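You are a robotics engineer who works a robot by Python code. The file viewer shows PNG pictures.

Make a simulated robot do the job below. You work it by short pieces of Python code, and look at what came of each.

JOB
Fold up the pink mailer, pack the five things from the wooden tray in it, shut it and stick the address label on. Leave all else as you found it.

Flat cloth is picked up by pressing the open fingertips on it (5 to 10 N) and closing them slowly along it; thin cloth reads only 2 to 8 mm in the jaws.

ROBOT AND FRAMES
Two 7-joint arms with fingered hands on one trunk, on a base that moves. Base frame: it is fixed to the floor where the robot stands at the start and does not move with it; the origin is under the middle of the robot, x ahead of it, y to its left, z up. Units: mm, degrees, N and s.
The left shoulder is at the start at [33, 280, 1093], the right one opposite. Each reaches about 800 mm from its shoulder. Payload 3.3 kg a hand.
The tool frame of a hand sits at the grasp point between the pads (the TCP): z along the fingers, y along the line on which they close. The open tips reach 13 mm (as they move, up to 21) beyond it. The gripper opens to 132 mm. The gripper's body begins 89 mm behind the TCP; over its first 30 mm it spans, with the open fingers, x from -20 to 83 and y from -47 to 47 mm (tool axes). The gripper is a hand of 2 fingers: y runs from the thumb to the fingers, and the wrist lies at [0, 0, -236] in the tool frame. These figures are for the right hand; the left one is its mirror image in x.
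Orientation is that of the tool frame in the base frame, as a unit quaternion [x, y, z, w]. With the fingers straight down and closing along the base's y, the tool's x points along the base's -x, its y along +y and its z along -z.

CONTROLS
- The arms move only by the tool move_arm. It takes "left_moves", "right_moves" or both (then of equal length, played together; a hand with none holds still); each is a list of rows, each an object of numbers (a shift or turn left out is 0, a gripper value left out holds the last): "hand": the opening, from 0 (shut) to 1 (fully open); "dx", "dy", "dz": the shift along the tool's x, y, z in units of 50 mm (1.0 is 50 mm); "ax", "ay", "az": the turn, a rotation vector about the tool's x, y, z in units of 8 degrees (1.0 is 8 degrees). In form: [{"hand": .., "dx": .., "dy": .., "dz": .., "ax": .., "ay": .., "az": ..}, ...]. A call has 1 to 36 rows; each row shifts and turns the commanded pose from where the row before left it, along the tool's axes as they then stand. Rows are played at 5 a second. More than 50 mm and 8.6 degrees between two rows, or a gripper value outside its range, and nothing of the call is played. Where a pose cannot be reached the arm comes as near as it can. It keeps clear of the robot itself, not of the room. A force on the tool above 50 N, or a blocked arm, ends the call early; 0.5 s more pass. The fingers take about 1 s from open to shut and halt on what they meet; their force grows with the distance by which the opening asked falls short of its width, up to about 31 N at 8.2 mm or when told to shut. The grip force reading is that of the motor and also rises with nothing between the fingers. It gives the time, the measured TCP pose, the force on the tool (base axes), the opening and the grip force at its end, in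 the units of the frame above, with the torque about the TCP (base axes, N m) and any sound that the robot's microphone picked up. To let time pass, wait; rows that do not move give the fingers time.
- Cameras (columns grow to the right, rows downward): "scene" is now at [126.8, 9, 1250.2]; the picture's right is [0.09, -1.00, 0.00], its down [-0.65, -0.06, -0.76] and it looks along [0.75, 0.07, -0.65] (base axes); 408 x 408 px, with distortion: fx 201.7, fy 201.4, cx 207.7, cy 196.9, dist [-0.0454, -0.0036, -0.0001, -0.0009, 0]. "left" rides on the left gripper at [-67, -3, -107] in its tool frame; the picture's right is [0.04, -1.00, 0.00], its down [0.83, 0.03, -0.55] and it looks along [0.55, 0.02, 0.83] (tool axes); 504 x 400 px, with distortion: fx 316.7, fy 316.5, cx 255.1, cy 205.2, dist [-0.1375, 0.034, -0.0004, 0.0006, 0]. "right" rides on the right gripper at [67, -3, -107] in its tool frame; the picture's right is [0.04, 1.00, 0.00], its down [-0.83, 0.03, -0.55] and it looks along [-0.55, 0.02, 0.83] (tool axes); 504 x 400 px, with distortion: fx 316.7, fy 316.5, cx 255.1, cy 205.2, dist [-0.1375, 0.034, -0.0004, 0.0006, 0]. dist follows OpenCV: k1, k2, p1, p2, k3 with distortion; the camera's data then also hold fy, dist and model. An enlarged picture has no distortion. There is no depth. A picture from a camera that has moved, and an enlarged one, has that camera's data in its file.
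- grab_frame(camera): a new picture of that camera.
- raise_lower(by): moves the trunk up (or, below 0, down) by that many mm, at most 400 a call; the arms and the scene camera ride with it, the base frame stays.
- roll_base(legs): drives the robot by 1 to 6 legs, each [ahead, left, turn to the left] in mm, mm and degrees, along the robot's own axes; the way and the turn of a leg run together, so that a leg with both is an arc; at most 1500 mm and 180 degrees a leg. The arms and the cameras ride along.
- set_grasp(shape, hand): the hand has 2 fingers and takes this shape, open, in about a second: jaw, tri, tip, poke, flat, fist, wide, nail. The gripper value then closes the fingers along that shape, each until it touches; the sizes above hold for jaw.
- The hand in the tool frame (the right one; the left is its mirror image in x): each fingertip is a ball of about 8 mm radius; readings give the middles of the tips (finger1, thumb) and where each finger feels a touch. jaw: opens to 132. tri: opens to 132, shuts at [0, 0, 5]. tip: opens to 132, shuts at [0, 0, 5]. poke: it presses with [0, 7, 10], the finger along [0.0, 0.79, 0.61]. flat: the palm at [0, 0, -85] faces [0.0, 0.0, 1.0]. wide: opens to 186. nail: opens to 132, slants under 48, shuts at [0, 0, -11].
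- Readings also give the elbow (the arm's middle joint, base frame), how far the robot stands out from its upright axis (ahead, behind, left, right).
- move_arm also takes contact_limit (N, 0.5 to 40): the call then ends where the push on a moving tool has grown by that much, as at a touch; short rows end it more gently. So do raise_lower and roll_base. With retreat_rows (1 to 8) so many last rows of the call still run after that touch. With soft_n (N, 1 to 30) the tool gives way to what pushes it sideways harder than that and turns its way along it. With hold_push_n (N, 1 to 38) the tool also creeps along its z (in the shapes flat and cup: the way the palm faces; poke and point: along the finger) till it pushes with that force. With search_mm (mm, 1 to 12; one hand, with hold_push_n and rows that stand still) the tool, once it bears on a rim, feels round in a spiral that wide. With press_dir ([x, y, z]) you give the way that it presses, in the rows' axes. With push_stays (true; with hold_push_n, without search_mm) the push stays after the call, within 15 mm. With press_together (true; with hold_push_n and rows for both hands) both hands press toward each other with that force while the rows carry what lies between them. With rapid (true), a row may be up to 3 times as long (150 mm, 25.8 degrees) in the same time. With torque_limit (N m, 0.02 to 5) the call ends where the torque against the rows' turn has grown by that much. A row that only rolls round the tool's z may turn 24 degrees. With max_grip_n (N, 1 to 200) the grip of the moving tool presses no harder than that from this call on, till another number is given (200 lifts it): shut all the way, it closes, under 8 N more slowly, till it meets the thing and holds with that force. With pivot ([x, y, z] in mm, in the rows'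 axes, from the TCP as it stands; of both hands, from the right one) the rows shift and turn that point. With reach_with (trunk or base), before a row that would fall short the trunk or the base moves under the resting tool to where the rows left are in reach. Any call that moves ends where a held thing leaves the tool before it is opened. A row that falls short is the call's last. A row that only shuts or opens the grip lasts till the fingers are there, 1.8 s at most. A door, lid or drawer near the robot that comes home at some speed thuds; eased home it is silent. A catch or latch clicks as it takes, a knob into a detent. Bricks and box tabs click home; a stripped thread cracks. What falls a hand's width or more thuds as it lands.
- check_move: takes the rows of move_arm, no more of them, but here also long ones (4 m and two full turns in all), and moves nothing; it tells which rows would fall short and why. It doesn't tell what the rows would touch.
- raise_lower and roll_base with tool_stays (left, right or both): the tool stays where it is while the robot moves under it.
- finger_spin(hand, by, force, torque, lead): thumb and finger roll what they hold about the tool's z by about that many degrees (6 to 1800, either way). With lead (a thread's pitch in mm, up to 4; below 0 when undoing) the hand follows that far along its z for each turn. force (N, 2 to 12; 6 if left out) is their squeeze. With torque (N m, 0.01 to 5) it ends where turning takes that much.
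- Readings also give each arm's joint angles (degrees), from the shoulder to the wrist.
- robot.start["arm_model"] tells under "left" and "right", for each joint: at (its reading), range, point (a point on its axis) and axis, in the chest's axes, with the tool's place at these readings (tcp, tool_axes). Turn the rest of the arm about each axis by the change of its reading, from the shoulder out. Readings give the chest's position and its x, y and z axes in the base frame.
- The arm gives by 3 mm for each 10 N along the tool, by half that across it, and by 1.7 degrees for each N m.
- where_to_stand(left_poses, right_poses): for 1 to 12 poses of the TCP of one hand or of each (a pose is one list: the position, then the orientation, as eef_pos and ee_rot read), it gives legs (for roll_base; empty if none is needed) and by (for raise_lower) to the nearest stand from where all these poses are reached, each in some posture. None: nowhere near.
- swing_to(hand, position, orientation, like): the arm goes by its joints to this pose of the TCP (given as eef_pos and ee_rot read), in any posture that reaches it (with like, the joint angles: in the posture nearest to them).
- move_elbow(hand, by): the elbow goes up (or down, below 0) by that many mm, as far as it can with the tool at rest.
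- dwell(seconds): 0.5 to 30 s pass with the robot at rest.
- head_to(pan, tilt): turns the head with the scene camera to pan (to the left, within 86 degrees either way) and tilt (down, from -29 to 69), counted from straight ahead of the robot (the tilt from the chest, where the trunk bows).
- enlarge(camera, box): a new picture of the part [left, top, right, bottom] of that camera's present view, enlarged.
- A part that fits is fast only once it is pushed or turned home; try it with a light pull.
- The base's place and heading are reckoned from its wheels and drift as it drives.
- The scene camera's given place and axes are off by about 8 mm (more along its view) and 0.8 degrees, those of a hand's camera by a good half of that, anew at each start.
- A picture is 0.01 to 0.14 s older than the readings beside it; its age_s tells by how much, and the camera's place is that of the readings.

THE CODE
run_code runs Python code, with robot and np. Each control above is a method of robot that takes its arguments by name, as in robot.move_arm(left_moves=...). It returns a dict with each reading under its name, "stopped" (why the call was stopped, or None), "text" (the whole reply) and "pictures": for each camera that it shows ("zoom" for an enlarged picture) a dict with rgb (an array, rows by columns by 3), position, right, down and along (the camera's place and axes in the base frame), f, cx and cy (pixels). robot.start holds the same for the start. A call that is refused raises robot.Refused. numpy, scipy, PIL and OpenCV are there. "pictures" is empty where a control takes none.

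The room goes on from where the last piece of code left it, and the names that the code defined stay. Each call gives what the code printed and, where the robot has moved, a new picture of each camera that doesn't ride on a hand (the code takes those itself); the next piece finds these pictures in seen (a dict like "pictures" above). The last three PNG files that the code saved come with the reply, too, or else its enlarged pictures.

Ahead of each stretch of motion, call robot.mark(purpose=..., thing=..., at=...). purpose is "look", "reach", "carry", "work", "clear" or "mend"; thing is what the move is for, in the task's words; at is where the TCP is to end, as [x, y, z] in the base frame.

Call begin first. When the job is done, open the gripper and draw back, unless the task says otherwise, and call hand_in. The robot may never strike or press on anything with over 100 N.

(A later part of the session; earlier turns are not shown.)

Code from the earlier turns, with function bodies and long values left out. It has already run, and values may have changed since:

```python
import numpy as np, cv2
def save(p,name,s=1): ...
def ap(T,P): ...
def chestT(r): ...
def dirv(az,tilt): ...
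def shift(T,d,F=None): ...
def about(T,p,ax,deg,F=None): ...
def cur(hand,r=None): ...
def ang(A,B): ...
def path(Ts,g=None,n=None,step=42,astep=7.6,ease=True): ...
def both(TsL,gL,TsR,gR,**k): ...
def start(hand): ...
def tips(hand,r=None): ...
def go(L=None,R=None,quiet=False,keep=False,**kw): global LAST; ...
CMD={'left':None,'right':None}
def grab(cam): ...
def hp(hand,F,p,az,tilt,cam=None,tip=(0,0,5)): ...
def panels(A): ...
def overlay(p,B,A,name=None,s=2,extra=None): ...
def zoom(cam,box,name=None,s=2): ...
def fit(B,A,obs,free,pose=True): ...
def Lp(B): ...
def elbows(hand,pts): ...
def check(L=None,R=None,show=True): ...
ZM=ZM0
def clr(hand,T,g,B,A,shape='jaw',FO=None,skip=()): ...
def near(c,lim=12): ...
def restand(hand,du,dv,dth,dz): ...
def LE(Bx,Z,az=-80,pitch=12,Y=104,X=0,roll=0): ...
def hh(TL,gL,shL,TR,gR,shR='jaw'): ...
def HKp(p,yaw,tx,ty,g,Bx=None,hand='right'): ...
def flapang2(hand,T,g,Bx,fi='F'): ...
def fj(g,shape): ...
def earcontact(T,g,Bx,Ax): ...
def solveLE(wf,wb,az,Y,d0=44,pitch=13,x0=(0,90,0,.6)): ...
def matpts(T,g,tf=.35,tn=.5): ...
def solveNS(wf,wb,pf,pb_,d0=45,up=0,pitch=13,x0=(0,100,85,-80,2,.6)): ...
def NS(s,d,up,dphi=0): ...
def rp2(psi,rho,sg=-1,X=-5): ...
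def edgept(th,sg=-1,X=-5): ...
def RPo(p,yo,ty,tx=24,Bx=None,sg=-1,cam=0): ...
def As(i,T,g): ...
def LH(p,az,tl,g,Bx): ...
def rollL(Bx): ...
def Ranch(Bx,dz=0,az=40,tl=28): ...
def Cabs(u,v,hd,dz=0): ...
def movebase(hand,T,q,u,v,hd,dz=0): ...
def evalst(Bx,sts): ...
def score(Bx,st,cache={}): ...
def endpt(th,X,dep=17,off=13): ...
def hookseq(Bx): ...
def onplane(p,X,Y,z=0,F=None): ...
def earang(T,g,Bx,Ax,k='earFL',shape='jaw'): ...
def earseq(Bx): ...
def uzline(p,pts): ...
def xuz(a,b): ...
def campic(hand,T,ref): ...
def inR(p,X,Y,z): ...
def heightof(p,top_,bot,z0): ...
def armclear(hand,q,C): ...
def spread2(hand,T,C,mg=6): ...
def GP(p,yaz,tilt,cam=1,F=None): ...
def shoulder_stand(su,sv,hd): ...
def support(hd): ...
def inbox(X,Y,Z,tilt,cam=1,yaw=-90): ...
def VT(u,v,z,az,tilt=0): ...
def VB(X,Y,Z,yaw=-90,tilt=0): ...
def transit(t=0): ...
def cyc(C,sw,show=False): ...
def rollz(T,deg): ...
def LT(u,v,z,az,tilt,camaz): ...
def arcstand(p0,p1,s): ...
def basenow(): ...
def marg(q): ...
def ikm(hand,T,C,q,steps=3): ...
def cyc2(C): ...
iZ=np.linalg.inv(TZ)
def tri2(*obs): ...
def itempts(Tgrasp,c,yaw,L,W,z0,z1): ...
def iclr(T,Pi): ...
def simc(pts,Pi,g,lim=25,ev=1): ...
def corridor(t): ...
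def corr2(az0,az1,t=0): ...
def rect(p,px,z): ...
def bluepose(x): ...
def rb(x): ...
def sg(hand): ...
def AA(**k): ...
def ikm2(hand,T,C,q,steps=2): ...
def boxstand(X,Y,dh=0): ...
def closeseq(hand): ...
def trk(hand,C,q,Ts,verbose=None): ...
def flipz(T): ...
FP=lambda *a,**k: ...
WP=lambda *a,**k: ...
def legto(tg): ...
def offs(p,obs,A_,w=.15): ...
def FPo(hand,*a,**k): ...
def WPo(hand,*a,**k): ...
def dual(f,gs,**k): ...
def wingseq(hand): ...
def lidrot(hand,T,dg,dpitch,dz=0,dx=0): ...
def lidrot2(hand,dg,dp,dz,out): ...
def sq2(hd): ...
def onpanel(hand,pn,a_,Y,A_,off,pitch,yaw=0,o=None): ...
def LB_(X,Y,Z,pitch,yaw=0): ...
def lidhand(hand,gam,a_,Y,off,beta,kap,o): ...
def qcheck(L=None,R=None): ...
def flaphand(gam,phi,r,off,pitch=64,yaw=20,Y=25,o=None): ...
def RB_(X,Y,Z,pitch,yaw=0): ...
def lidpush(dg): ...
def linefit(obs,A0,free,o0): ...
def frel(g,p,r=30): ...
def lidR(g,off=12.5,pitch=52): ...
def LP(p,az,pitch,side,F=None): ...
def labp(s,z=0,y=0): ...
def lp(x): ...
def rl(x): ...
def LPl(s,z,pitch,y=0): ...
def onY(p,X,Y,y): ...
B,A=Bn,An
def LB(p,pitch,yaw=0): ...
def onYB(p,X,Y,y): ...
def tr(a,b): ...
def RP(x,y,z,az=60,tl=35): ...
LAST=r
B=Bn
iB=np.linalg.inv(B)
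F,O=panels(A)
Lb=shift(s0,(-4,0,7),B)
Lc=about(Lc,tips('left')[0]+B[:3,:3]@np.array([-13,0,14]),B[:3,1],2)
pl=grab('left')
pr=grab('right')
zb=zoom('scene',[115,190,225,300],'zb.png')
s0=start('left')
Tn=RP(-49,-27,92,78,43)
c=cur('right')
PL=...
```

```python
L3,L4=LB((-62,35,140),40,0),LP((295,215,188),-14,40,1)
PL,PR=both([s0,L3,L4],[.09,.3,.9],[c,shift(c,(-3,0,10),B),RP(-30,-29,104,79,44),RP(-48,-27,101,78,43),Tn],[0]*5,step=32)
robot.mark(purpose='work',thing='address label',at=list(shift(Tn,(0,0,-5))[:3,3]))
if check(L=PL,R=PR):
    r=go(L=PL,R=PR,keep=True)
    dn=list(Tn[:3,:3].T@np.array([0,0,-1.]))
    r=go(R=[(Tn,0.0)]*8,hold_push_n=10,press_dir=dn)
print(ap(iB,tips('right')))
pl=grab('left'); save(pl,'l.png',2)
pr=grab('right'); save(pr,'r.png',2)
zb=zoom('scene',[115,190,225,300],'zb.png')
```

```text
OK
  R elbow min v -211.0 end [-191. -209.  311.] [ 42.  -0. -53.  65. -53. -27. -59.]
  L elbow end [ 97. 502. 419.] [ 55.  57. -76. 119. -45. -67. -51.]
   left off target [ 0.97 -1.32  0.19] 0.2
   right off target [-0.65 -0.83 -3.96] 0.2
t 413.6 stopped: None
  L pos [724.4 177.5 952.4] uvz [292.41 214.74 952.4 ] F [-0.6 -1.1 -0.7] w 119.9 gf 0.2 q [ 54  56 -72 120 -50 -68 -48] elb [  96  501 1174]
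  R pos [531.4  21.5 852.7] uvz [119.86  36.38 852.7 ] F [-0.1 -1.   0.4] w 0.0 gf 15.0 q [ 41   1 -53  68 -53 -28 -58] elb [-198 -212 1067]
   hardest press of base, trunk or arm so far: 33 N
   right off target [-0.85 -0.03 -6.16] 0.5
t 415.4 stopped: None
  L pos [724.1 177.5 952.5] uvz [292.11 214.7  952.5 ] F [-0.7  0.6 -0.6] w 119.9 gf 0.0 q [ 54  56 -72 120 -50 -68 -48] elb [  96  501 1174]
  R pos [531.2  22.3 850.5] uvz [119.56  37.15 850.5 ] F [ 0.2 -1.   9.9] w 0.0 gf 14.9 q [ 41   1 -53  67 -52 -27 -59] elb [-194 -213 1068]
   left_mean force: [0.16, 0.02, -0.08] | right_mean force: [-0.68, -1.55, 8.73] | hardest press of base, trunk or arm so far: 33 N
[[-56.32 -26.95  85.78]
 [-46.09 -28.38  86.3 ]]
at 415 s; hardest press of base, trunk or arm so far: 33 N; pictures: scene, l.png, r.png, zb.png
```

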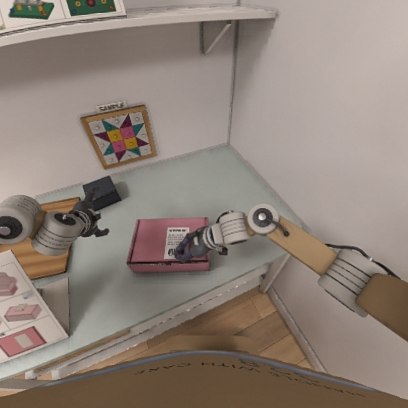

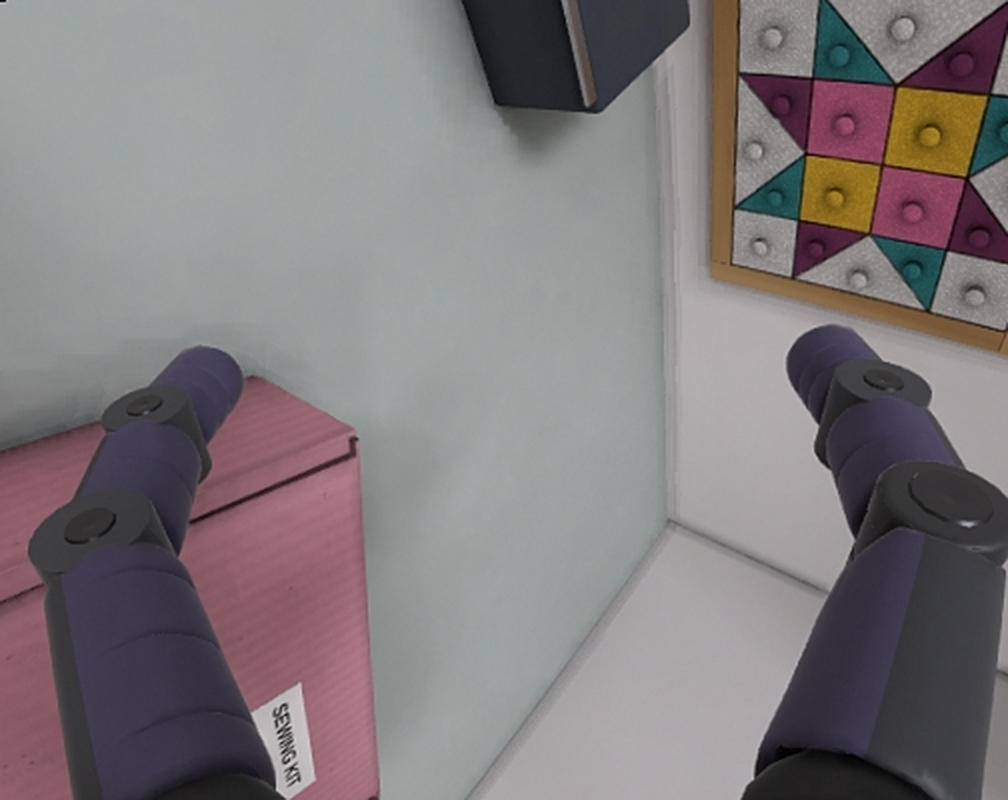

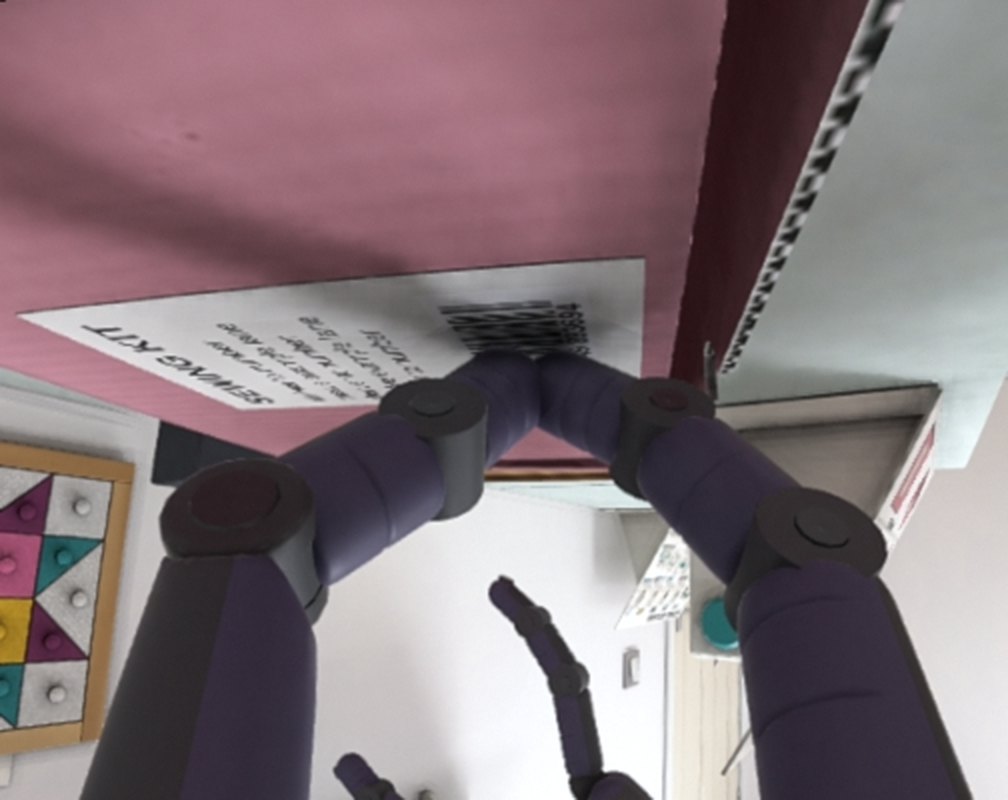

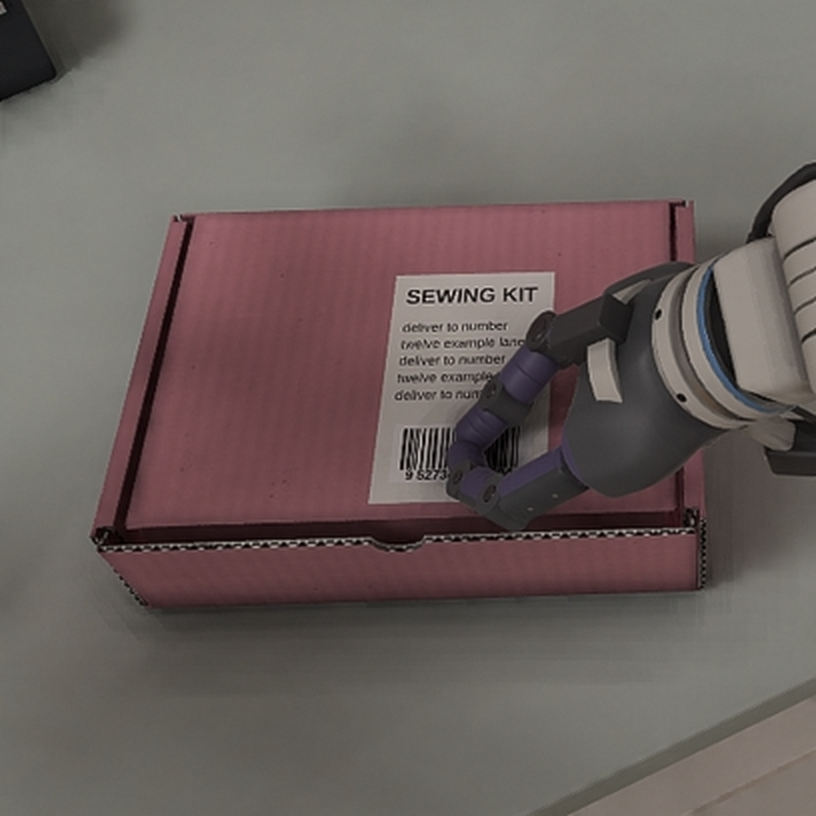

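```python
CMD['right']=None; c=cur('right')
E=shift(c,(82,3,0),B)
PR=path([c,E],[0,0],step=8)+[(E,0.0)]*3
robot.mark(purpose='work',thing='address label',at=list(E[:3,3]))
if check(R=PR): r=go(R=PR,hold_push_n=9,press_dir=list(c[:3,:3].T@np.array([0,0,-1.])))
print(ap(iB,tips('right')))
pr=grab('right'); save(pr,'r.png',2)
zb2=zoom('scene',[115,190,225,300],'zb.png')
```

```text
OK
  R elbow min v -208.0 end [-116. -141.  402.] [ 65. -18. -86.  14. -42.  18. -52.]
   right off target [-1.58  3.84  2.7 ] 0.6
t 418.6 stopped: None
  L pos [723.2 179.4 952.5] uvz [290.99 216.48 952.5 ] F [ 0.5  1.1 -1.1] w 119.9 gf 0.0 q [ 54  56 -71 120 -51 -68 -47] elb [  97  500 1172]
  R pos [601.3 -13.8 853.2] uvz [193.54   9.86 853.2 ] F [-4.5  2.  12.3] w 0.0 gf 15.1 q [ 63 -16 -66  15 -49   4 -67] elb [-120 -150 1157]
   right hand out of reach, approached as far as the arm can: row 11 (row 11: the arm would meet the robot's body; short by 1.0 mm and 0.0 degrees) | hardest press of base, trunk or arm so far: 33 N
[[ 22.47 -21.14  87.96]
 [ 31.74 -23.74  90.5 ]]
at 419 s; hardest press of base, trunk or arm so far: 33 N; pictures: scene, r.png, zb.png
```

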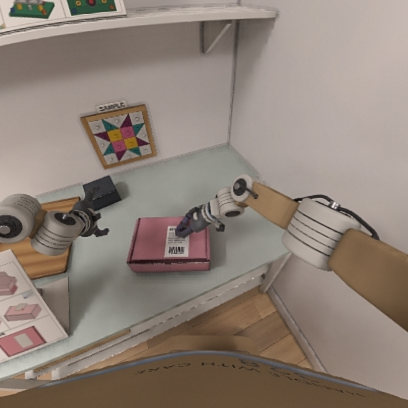

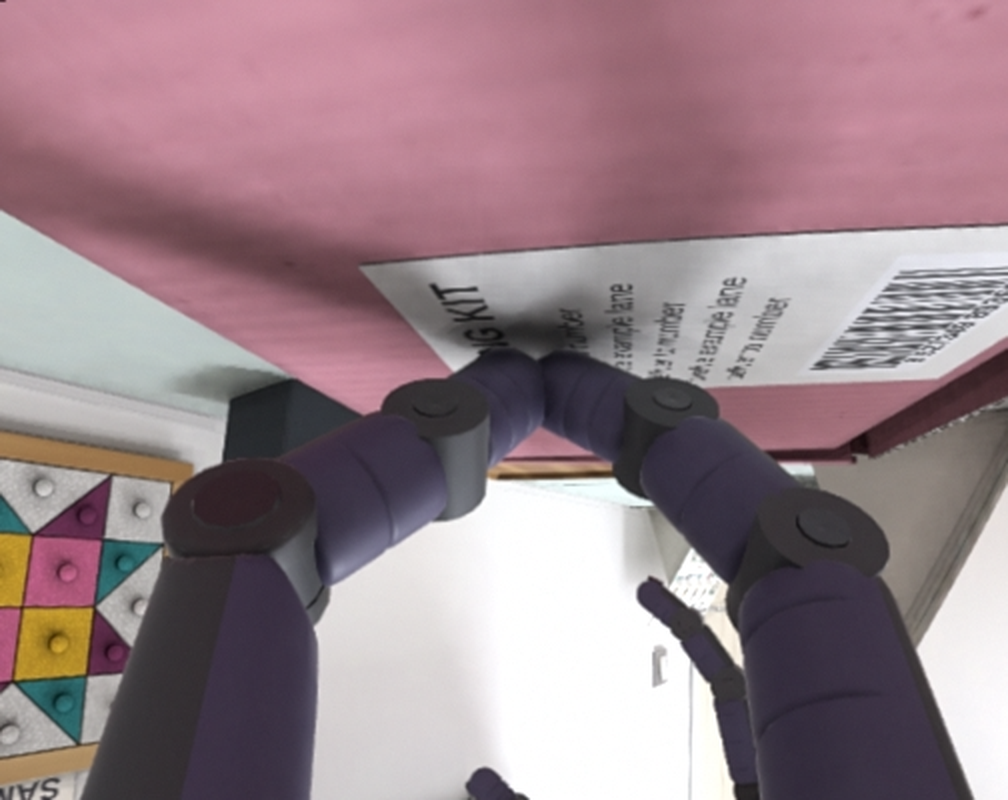

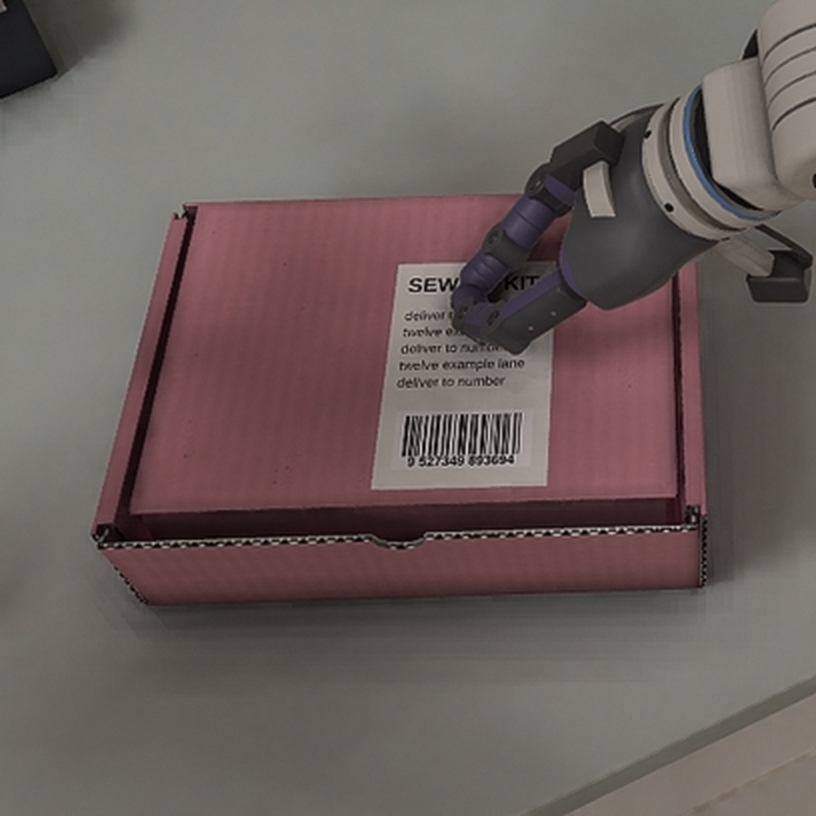

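```python
CMD['right']=None; c=cur('right')
for az,tl in [(15,35),(10,42),(20,40)]:
    Ta=RP(33,-23,93,az,tl); Tb=RP(-52,-23,89,az,tl)
    PR=path([c,RP(27,-25,104,72,42),RP(31,-25,108,40,(42+tl)/2),shift(Ta,(0,0,9)),Ta],[0,0,.12,.22,.22],step=20)
    print(az,tl,len(PR),near(clr('right',Ta,.22,B,A),30),'|',near(clr('right',Tb,.22,B,A),30),hh(cur('left'),.9,'jaw',Ta,.22))
    check(R=PR); check(R=PR+path([Ta,Tb],[.22,.22],step=10))
```

```text
15 35 10 lid:7(Ttip) | lid:3(Ttip) flap:13(Ftip) front:20(Fdist) (140, 'wrist', 'wrist')
right hand would fall short: row 9, 10 (row 9: the arm would meet the robot's body; short by 3.0 mm and 5.0 degrees; no clear posture reaches the last pose from here; it does with the base 71.0 mm ahead and 71.0 to the left; it does with the tool turned by [12.0, -3.0, 9.0] degrees about the base axes; with reach_with the robot looks for a place from which the rows are in reach)
  R elbow min v -186.0 end [-163. -112.  328.] [ 43. -19. -63.  51.  -7. -63. -33.]
right hand would fall short: row 9, 10 (row 9: the arm would meet the robot's body; short by 3.0 mm and 5.0 degrees; the last pose is in reach with the trunk moved by -450.0 mm; with reach_with the robot looks for a place from which the rows are in reach)
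  R elbow min v -186.0 end [-199. -131.  291.] [ 35. -12. -75.  74.  -1. -77. -27.]
10 42 11 lid:7(Ttip) | lid:3(Ttip) flap:14(Fdist) front:20(Fdist) (134, 'wrist', 'wrist')
right hand would fall short: row 10, 11 (row 10: the arm would meet the robot's body; short by 3.0 mm and 5.0 degrees; no clear posture reaches the last pose from here; it does with the base 71.0 mm ahead and 71.0 to the left; it does with the tool turned by [11.0, 7.0, 7.0] degrees about the base axes; with reach_with the robot looks for a place from which the rows are in reach)
  R elbow min v -187.0 end [-173. -106.  318.] [ 40. -19. -73.  52.  10. -63. -34.]
right hand would fall short: row 10, 11 (row 10: the arm would meet the robot's body; short by 3.0 mm and 5.0 degrees; the last pose is in reach with the trunk moved by -50.0 mm; with reach_with the robot looks for a place from which the rows are in reach)
  R elbow min v -187.0 end [-196. -126.  293.] [ 37. -13. -89.  72.  21. -76. -31.]
20 40 10 lid:7(Ttip) | lid:3(Ttip) flap:12(Ftip) front:18(Fdist) (158, 'wrist', 'wrist')
OK
  R elbow min v -187.0 end [-177. -130.  311.] [ 40. -14. -67.  58.  -2. -60. -38.]
OK
  R elbow min v -187.0 end [-207. -150.  285.] [ 35.  -8. -81.  78.   7. -72. -33.]
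at 419 s; hardest press of base, trunk or arm so far: 33 N; pictures: scene
```

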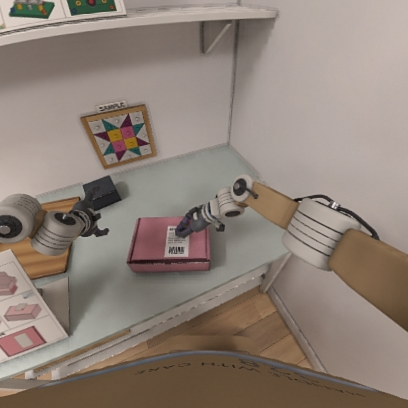

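```python
Ta=RP(29,-24,93,25,40)
PR=path([c,RP(26,-25,104,72,42),RP(28,-25,108,48,41),shift(Ta,(0,0,9)),Ta],[0,0,.12,.23,.23],step=20)
robot.mark(purpose='reach',thing='address label',at=list(Ta[:3,3]))
if check(R=PR): r=go(R=PR,keep=True)
print(ap(iB,tips('right')))
pr=grab('right'); save(pr,'r.png',2)
zb2=zoom('scene',[115,190,225,300],'zb.png')
```

```text
OK
  R elbow min v -187.0 end [-183. -142.  305.] [ 39. -12. -65.  62.  -7. -58. -40.]
   right off target [-3.05 -1.39 -3.13] 0.7
t 420.9 stopped: None
  L pos [723.8 178.1 952.6] uvz [291.74 215.26 952.6 ] F [ 0.2 -0.2 -0.1] w 119.9 gf 0.0 q [ 54  56 -71 120 -52 -68 -47] elb [  97  500 1172]
  R pos [596.4 -14.1 854.7] uvz [188.71   8.97 854.7 ] F [ 0.1 -0.1 -0.2] w 30.5 gf 0.0 q [ 42 -10 -69  64 -11 -59 -31] elb [-179 -155 1071]
   hardest press of base, trunk or arm so far: 33 N
[[ 17.36  -5.69  88.93]
 [ 37.04 -49.02  90.28]]
at 421 s; hardest press of base, trunk or arm so far: 33 N; pictures: scene, r.png, zb.png
```

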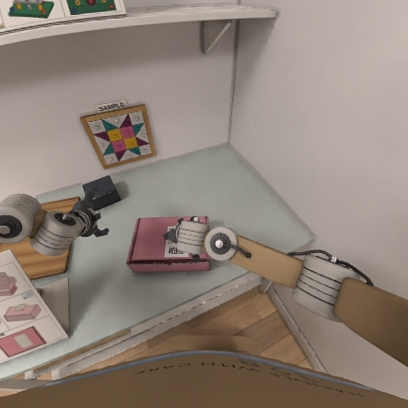

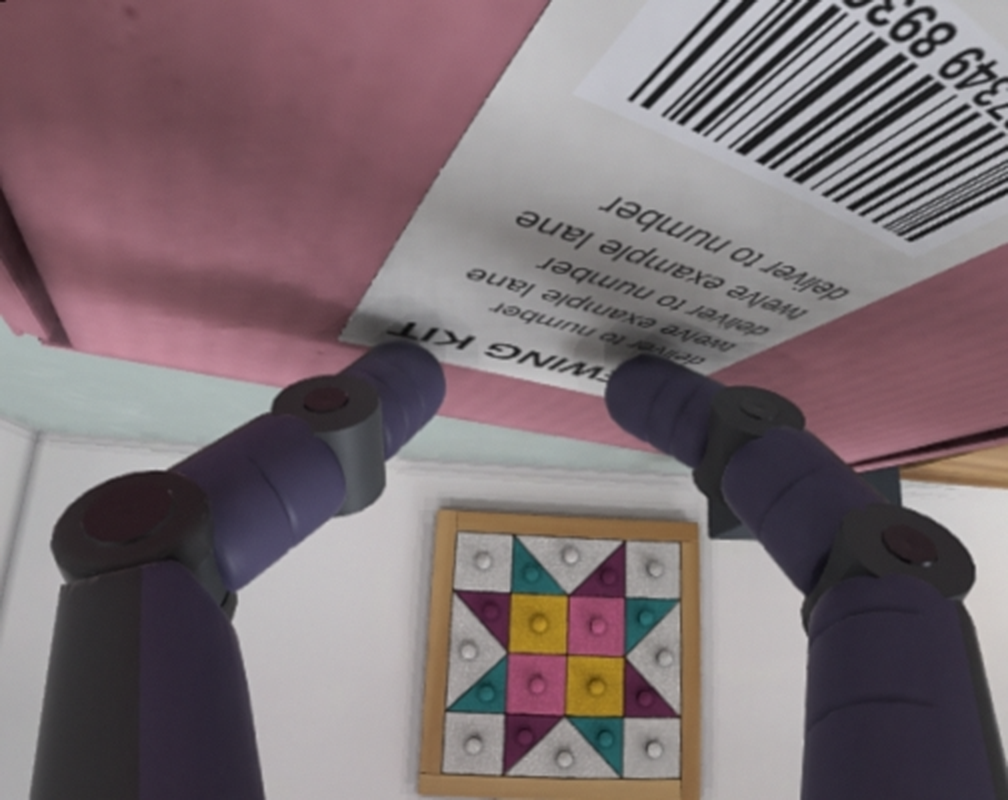

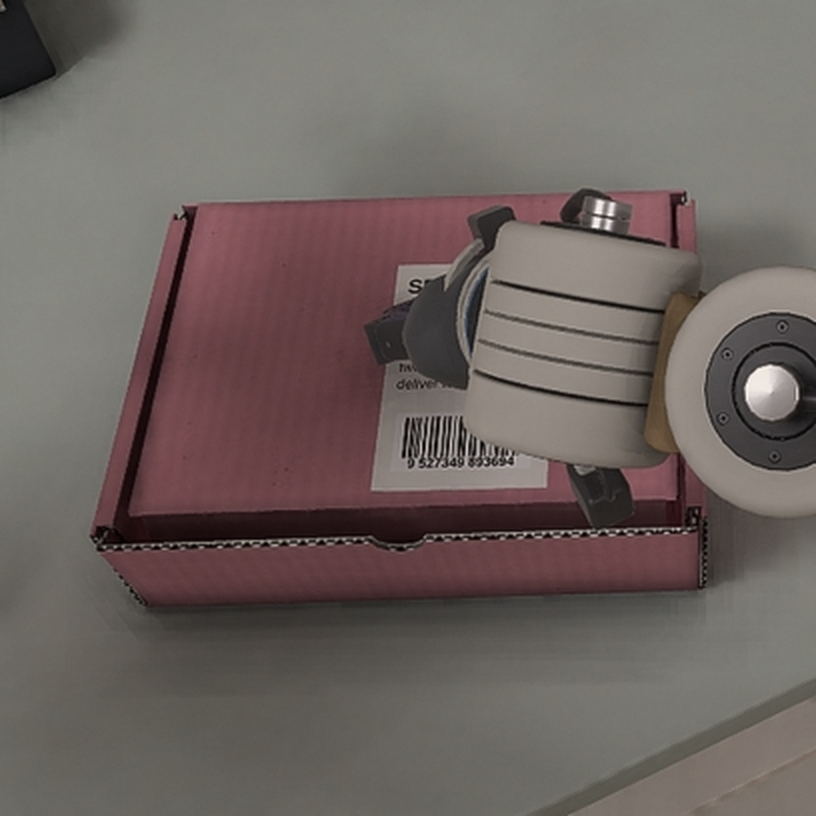

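```python
E=shift(Ta,(-72,1,0),B)
PR=[(Ta,.23)]*5+path([Ta,E],[.23,.23],step=8)+[(E,.23)]*2
robot.mark(purpose='work',thing='address label',at=list(shift(E,(0,0,-6))[:3,3]))
if check(R=PR): r=go(R=PR,hold_push_n=12,press_dir=list(Ta[:3,:3].T@np.array([0,0,-1.])))
print(ap(iB,tips('right')))
pr=grab('right'); save(pr,'r.png',2)
zb2=zoom('scene',[115,190,225,300],'zb.png')
```

```text
OK
  R elbow min v -166.0 end [-201. -166.  289.] [ 37.  -5. -77.  80.  -6. -69. -28.]
   right off target [-0.9  -2.17 -5.93] 0.9
t 424.8 stopped: None
  L pos [723.3 177.9 953.1] uvz [291.27 215.   953.1 ] F [ 0.4  0.1 -1.2] w 119.9 gf 0.1 q [ 54  56 -71 120 -51 -68 -47] elb [  97  500 1172]
  R pos [537.5  23.3 851.9] uvz [125.7   38.91 851.9 ] F [ 0.  -3.4 13.7] w 30.5 gf 0.0 q [ 38  -5 -81  80  -6 -69 -25] elb [-199 -168 1054]
   left_mean force: [0.19, 0.26, -0.07] | right_mean force: [1.71, -2.31, 12.23] | right_touch: [[5.0, 23.0, 13.7], [5.7, -26.8, 13.0]] | hardest press of base, trunk or arm so far: 33 N
[[-52.78  -2.98  87.1 ]
 [-32.75 -47.59  87.52]]
at 425 s; hardest press of base, trunk or arm so far: 33 N; pictures: scene, r.png, zb.png
```

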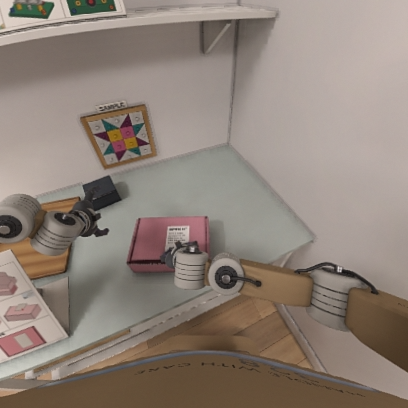

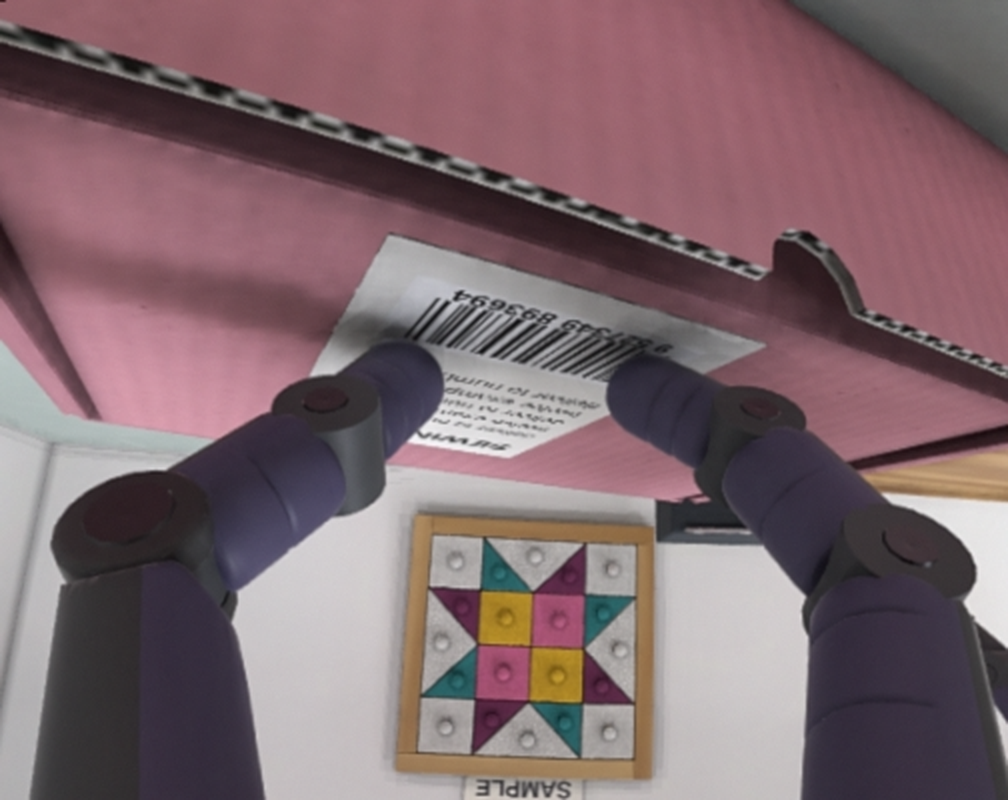

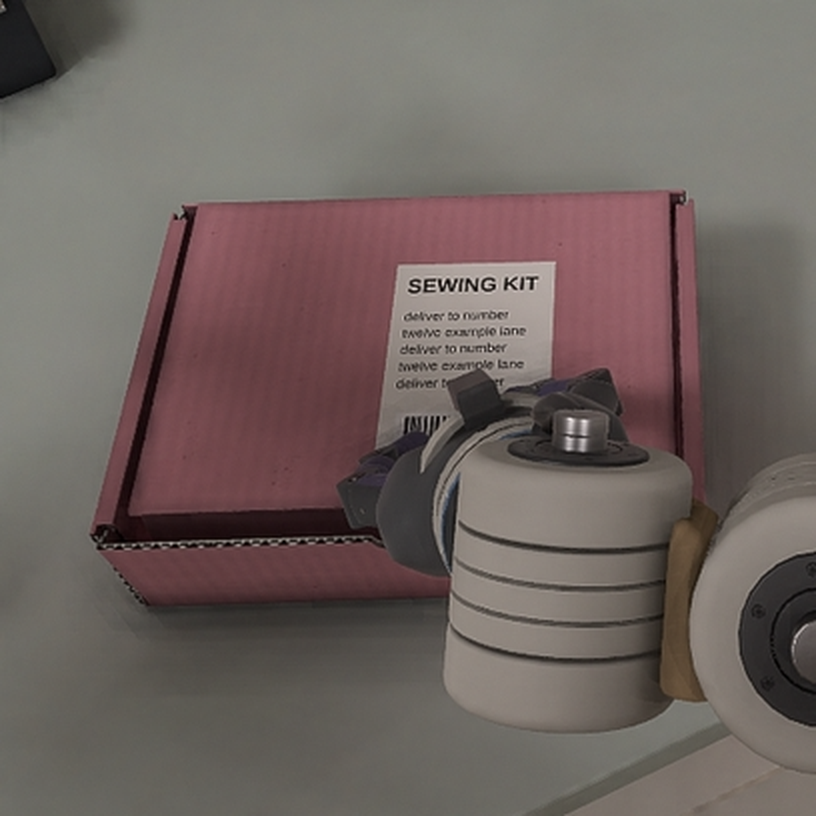

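```python
obs0=[(zb,94,543,'front',-156.4,124),(zb,149,604,'front',-80.2,125),(zb,699,589,'front',-80.2,-125),(zb,702,529,'front',-156.4,-124),(zb,126,529,'lid',311.5,114.8),(zb,195,214,'lid',155.4,114.8),(zb,669,201,'lid',155.4,-114.8)]
B0,A0=fit(B,A,obs0,['front','back','lid'])
obs1=[(zb2,94,543,'front',-156.4,124),(zb2,149,604,'front',-80.2,125),(zb2,131,515,'lid',311.5,114.8),(zb2,198,204,'lid',155.4,114.8),(zb2,670,191,'lid',155.4,-114.8)]
B1,A1=fit(B0,A0,obs1,['back','lid'],pose=False)
F,O=panels(A1); print('front top',ap(F['front'],[[-156.4,0,ZM]]),'crease',ap(F['lid'],[[311.5,0,ZM]]),'hinge',ap(F['lid'],[[155.4,0,ZM]]))
z1=zoom('scene',[120,205,160,275],'z1.png')
overlay(zb2,B1,A1,'zb.png'); pl=grab('left'); overlay(pl,B1,A1,'l.png')
```

```text
res mm [1.46 0.44 0.46 2.4  1.72 1.79 1.52]
box at u,v [179.05  44.97] angle -24.1
{'front': np.float64(86.2), 'back': np.float64(88.6), 'lid': np.float64(93.6)}
res mm [1.02 0.5  1.1  1.38 1.67]
box at u,v [179.05  44.97] angle -24.1
{'back': np.float64(84.5), 'lid': np.float64(98.1)}
front top [[-85.25   0.    76.93]] crease [[-68.98   0.    69.18]] hinge [[86.96  0.   76.25]]
at 425 s; hardest press of base, trunk or arm so far: 33 N; pictures: z1.png, zb.png, l.png
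```

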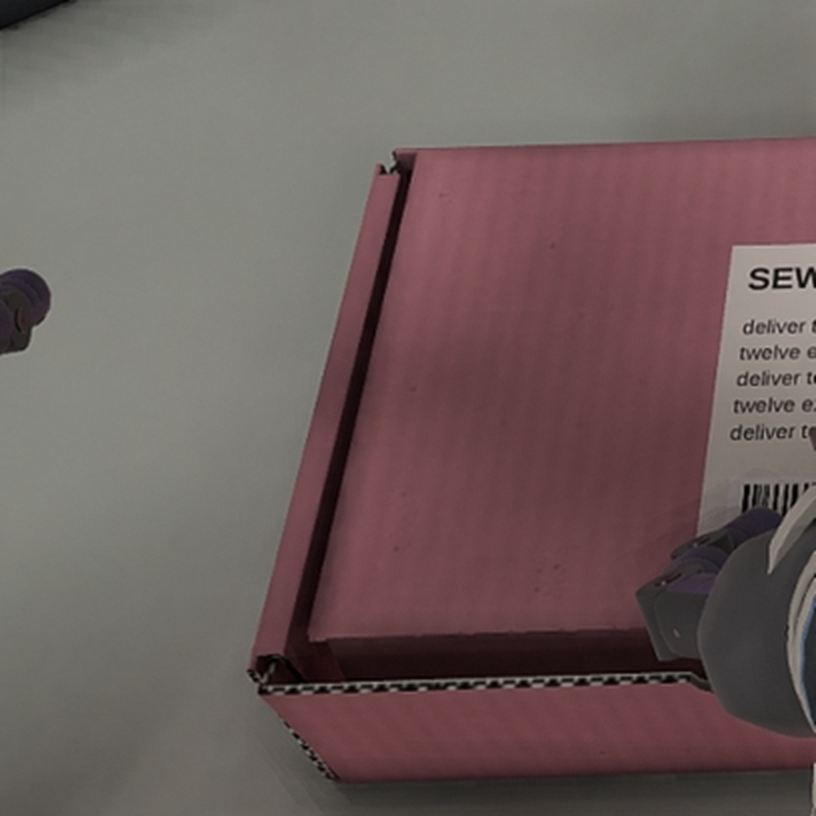

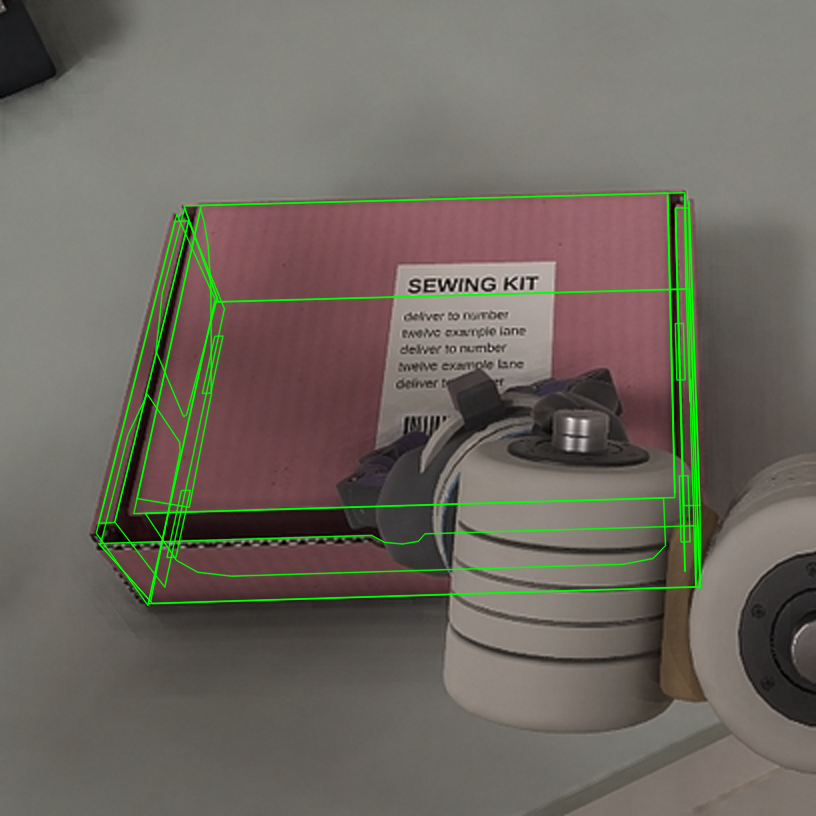

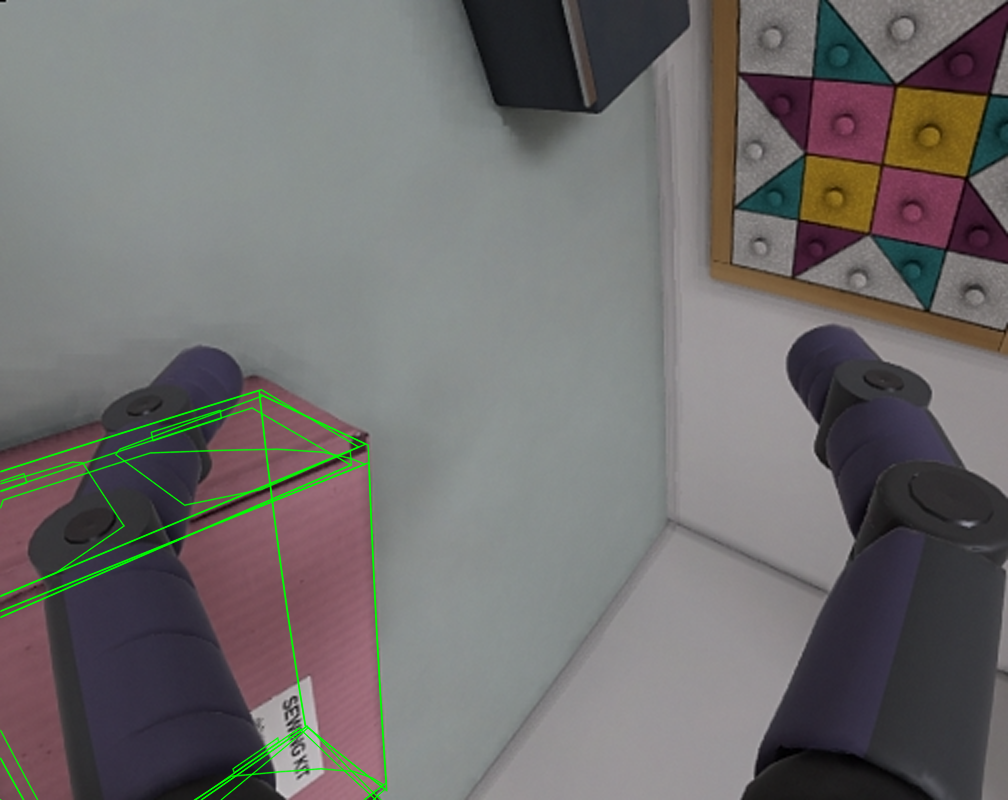

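```python
B=B1; iB=np.linalg.inv(B); A=dict(A1); A['lid']=96.5
CMD['right']=None; c=cur('right'); s0=start('left')
print('left now',ap(iB,tips('left')))
def left_opts():
    for az,tl,cam in [(-20,22,'u'),(-35,25,'u'),(-50,28,'u'),(-20,22,'o'),(-50,28,'o'),(-70,35,'side')]:
        if cam=='u': T=hp('left',B,(103,30,67),az,tl)
        elif cam=='o': T=hp('left',B,(103,30,67),az,tl,cam=dirv(az,tl+90))
        else: T=LP((103,30,67),az,90-tl,1,B)
        yield (az,tl,cam),T
for k,T in left_opts():
    PL=path([s0,shift(T,(4,25,62),B),shift(T,(2,0,28),B),T],[.9,.1,0,0],step=38)
    print(k,'turn',round(ang(s0,T)),len(PL),near(clr('left',T,0,B,A),25),min(min(v[0] for v in clr('left',Tt,g,B,A).values()) for Tt,g in PL[:-3]).round())
    check(L=PL+[(shift(T,(-16,0,0),B),0)])
Ts_=RP(-101,30,63,25,50)
PR=path([c,shift(c,(-3,0,13),B),RP(-90,15,104,25,46),RP(-104,28,86,25,49),Ts_],[.23,.23,.05,0,0],step=25)
print(len(PR),near(clr('right',Ts_,0,B,A),25),[round(min(v[0] for v in clr('right',Tt,g,B,A).values())) for Tt,g in PR]); check(R=PR)
```

```text
left now [[ -4.2  194.77 137.44]
 [ 80.05 209.21 241.29]]
(-20, 22, 'u') turn 72 13 lid:-3(Fdist) back:-3(Fdist) 47.0
OK
  L elbow end [102. 308. 365.] [ 56.  15. -59.  58. -58. -40.  -5.]
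(-35, 25, 'u') turn 63 12 back:-6(Fdist) lid:-6(Fdist) 47.0
OK
  L elbow end [101. 328. 358.] [ 53.  19. -55.  59. -57. -34. -24.]
(-50, 28, 'u') turn 58 11 back:-8(Fdist) lid:-8(Fdist) 47.0
OK
  L elbow end [107. 335. 366.] [ 55.  20. -57.  54. -56. -21. -40.]
(-20, 22, 'o') turn 118 19 lid:-3(Tdist) back:-3(Tdist) 48.0
OK
  L elbow end [128. 296. 427.] [  73.   16.  -99.   61.  -50.  -17. -158.]
(-50, 28, 'o') turn 142 22 back:-8(Tdist) lid:-8(Tdist) 46.0
OK
  L elbow end [141. 310. 466.] [  84.   19. -131.   65.  -20.    7. -171.]
(-70, 35, 'side') turn 81 14 lid:-8(Fmid) back:-8(Fmid) wingL:17(Fprox) spL:20(Fprox) inL:20(Fprox) 39.0
OK
  L elbow end [125. 319. 406.] [  67.   20.  -90.   41.  -45.   18. -136.]
6 front:4(Ttip) flap:19(Ttip) lid:21(Ttip) [17, 20, 18, 11, 5, 4]
right hand would fall short: row 4, 5, 6 (row 4: the arm would meet the robot's body; short by 24.0 mm and 3.0 degrees; no clear posture reaches the last pose from here; it does with the base 71.0 mm ahead and 71.0 to the left; it does with the tool turned by [10.0, -1.0, 11.0] degrees about the base axes; with reach_with the robot looks for a place from which the rows are in reach)
  R elbow min v -169.0 end [-183. -124.  306.] [  42.  -15. -111.   70.   15.  -66.  -12.]
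at 425 s; hardest press of base, trunk or arm so far: 33 N; pictures: scene
```

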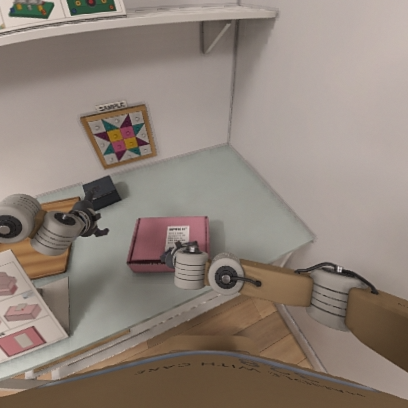

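```python
Yq=-26
Tl_=hp('left',B,(111,Yq,67),-18,20)
Ts_=RP(-101,Yq,63,32,48)
PL,PR=both([s0,shift(Tl_,(0,50,70),B),shift(Tl_,(2,3,30),B),Tl_],[.9,.1,0,0],[c,shift(c,(-3,0,13),B),RP(-88,Yq,104,28,44),RP(-104,Yq,86,31,47),Ts_],[.23,.23,.05,0,0],step=36)
print(len(PL),near(clr('left',Tl_,0,B,A),25),'|',near(clr('right',Ts_,0,B,A),25))
print([round(min(v[0] for v in clr('left',Tt,g,B,A).values())) for Tt,g in PL]); print([round(min(v[0] for v in clr('right',Tt,g,B,A).values())) for Tt,g in PR])
print([hh(a[0],a[1],'jaw',b[0],b[1])[0] for a,b in zip(PL,PR)])
check(L=PL+[(shift(Tl_,(-20,0,0),B),0)],R=PR+[(shift(Ts_,(6,0,0),B),0)])
print('in table frame',ap(iZ,Tl_[:3,3]))
```

```text
14 lid:5(Fdist) back:5(Fdist) | front:3(Ttip) flap:18(Ttip) lid:20(Ttip)
[76, 68, 65, 66, 69, 70, 69, 66, 62, 57, 49, 29, 12, 5]
[9, 16, 18, 19, 19, 17, 18, 16, 12, 8, 5, 4, 4, 3]
[166, 155, 146, 144, 144, 148, 154, 161, 172, 173, 164, 142, 127, 118]
OK
  R elbow min v -204.0 end [-195. -202.  304.] [  45.    0. -107.   86.   12.  -62.  -18.]
  L elbow end [ 91. 243. 389.] [ 62.   3. -67.  42. -57. -36.   1.]
in table frame [268.54 -22.88  71.7 ]
at 425 s; hardest press of base, trunk or arm so far: 33 N; pictures: scene
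```

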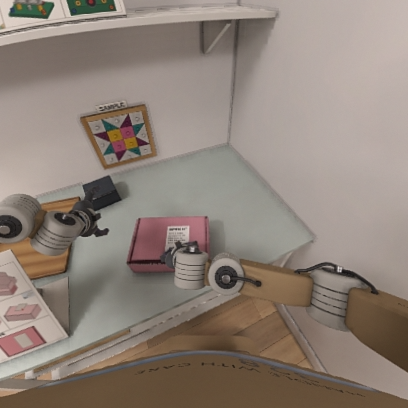

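```python
Ts_=RP(-105,Yq,63,32,48)
PL,PR=both([s0,shift(Tl_,(0,50,70),B),shift(Tl_,(2,3,30),B),Tl_],[.9,.1,0,0],[c,shift(c,(-3,0,13),B),RP(-90,Yq,104,28,44),RP(-108,Yq,86,31,47),Ts_],[.23,.23,.05,0,0],step=36)
robot.mark(purpose='mend',thing='pink mailer',at=list(Tl_[:3,3]))
if check(L=PL,R=PR): r=go(L=PL,R=PR,keep=True)
print(ap(iB,tips('left')),ap(iB,tips('right')))
pl=grab('left'); overlay(pl,B,A,'l.png')
pr=grab('right'); overlay(pr,B,A,'r.png')
zb=zoom('scene',[115,190,225,300],'zb.png')
```

```text
OK
  R elbow min v -204.0 end [-194. -201.  305.] [  46.    0. -110.   88.   13.  -63.  -17.]
  L elbow end [ 82. 216. 404.] [ 65.  -2. -66.  27. -53. -32.  -8.]
   left off target [ 1.25 -3.16  0.6 ] 0.1
   right off target [-2.23 -0.26 -4.75] 0.8
t 428.1 stopped: None
  L pos [673.  -58.6 833.3] uvz [270.17 -25.87 833.3 ] F [0.3 0.2 0.1] w 0.3 gf 15.4 q [ 68  -2 -78  29 -54 -23   2] elb [  86  212 1171]
  R pos [481.9  54.4 822.6] uvz [ 66.72  63.   822.6 ] F [0.3 0.2 0.7] w 0.0 gf 15.5 q [  45    0 -110   88   14  -64  -17] elb [-195 -202 1065]
   hardest press of base, trunk or arm so far: 33 N
[[111.86 -34.09  65.52]
 [116.23 -21.21  67.38]] [[-109.98  -24.07   58.39]
 [-104.26  -32.88   59.01]]
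at 428 s; hardest press of base, trunk or arm so far: 33 N; pictures: scene, l.png, r.png, zb.png
```

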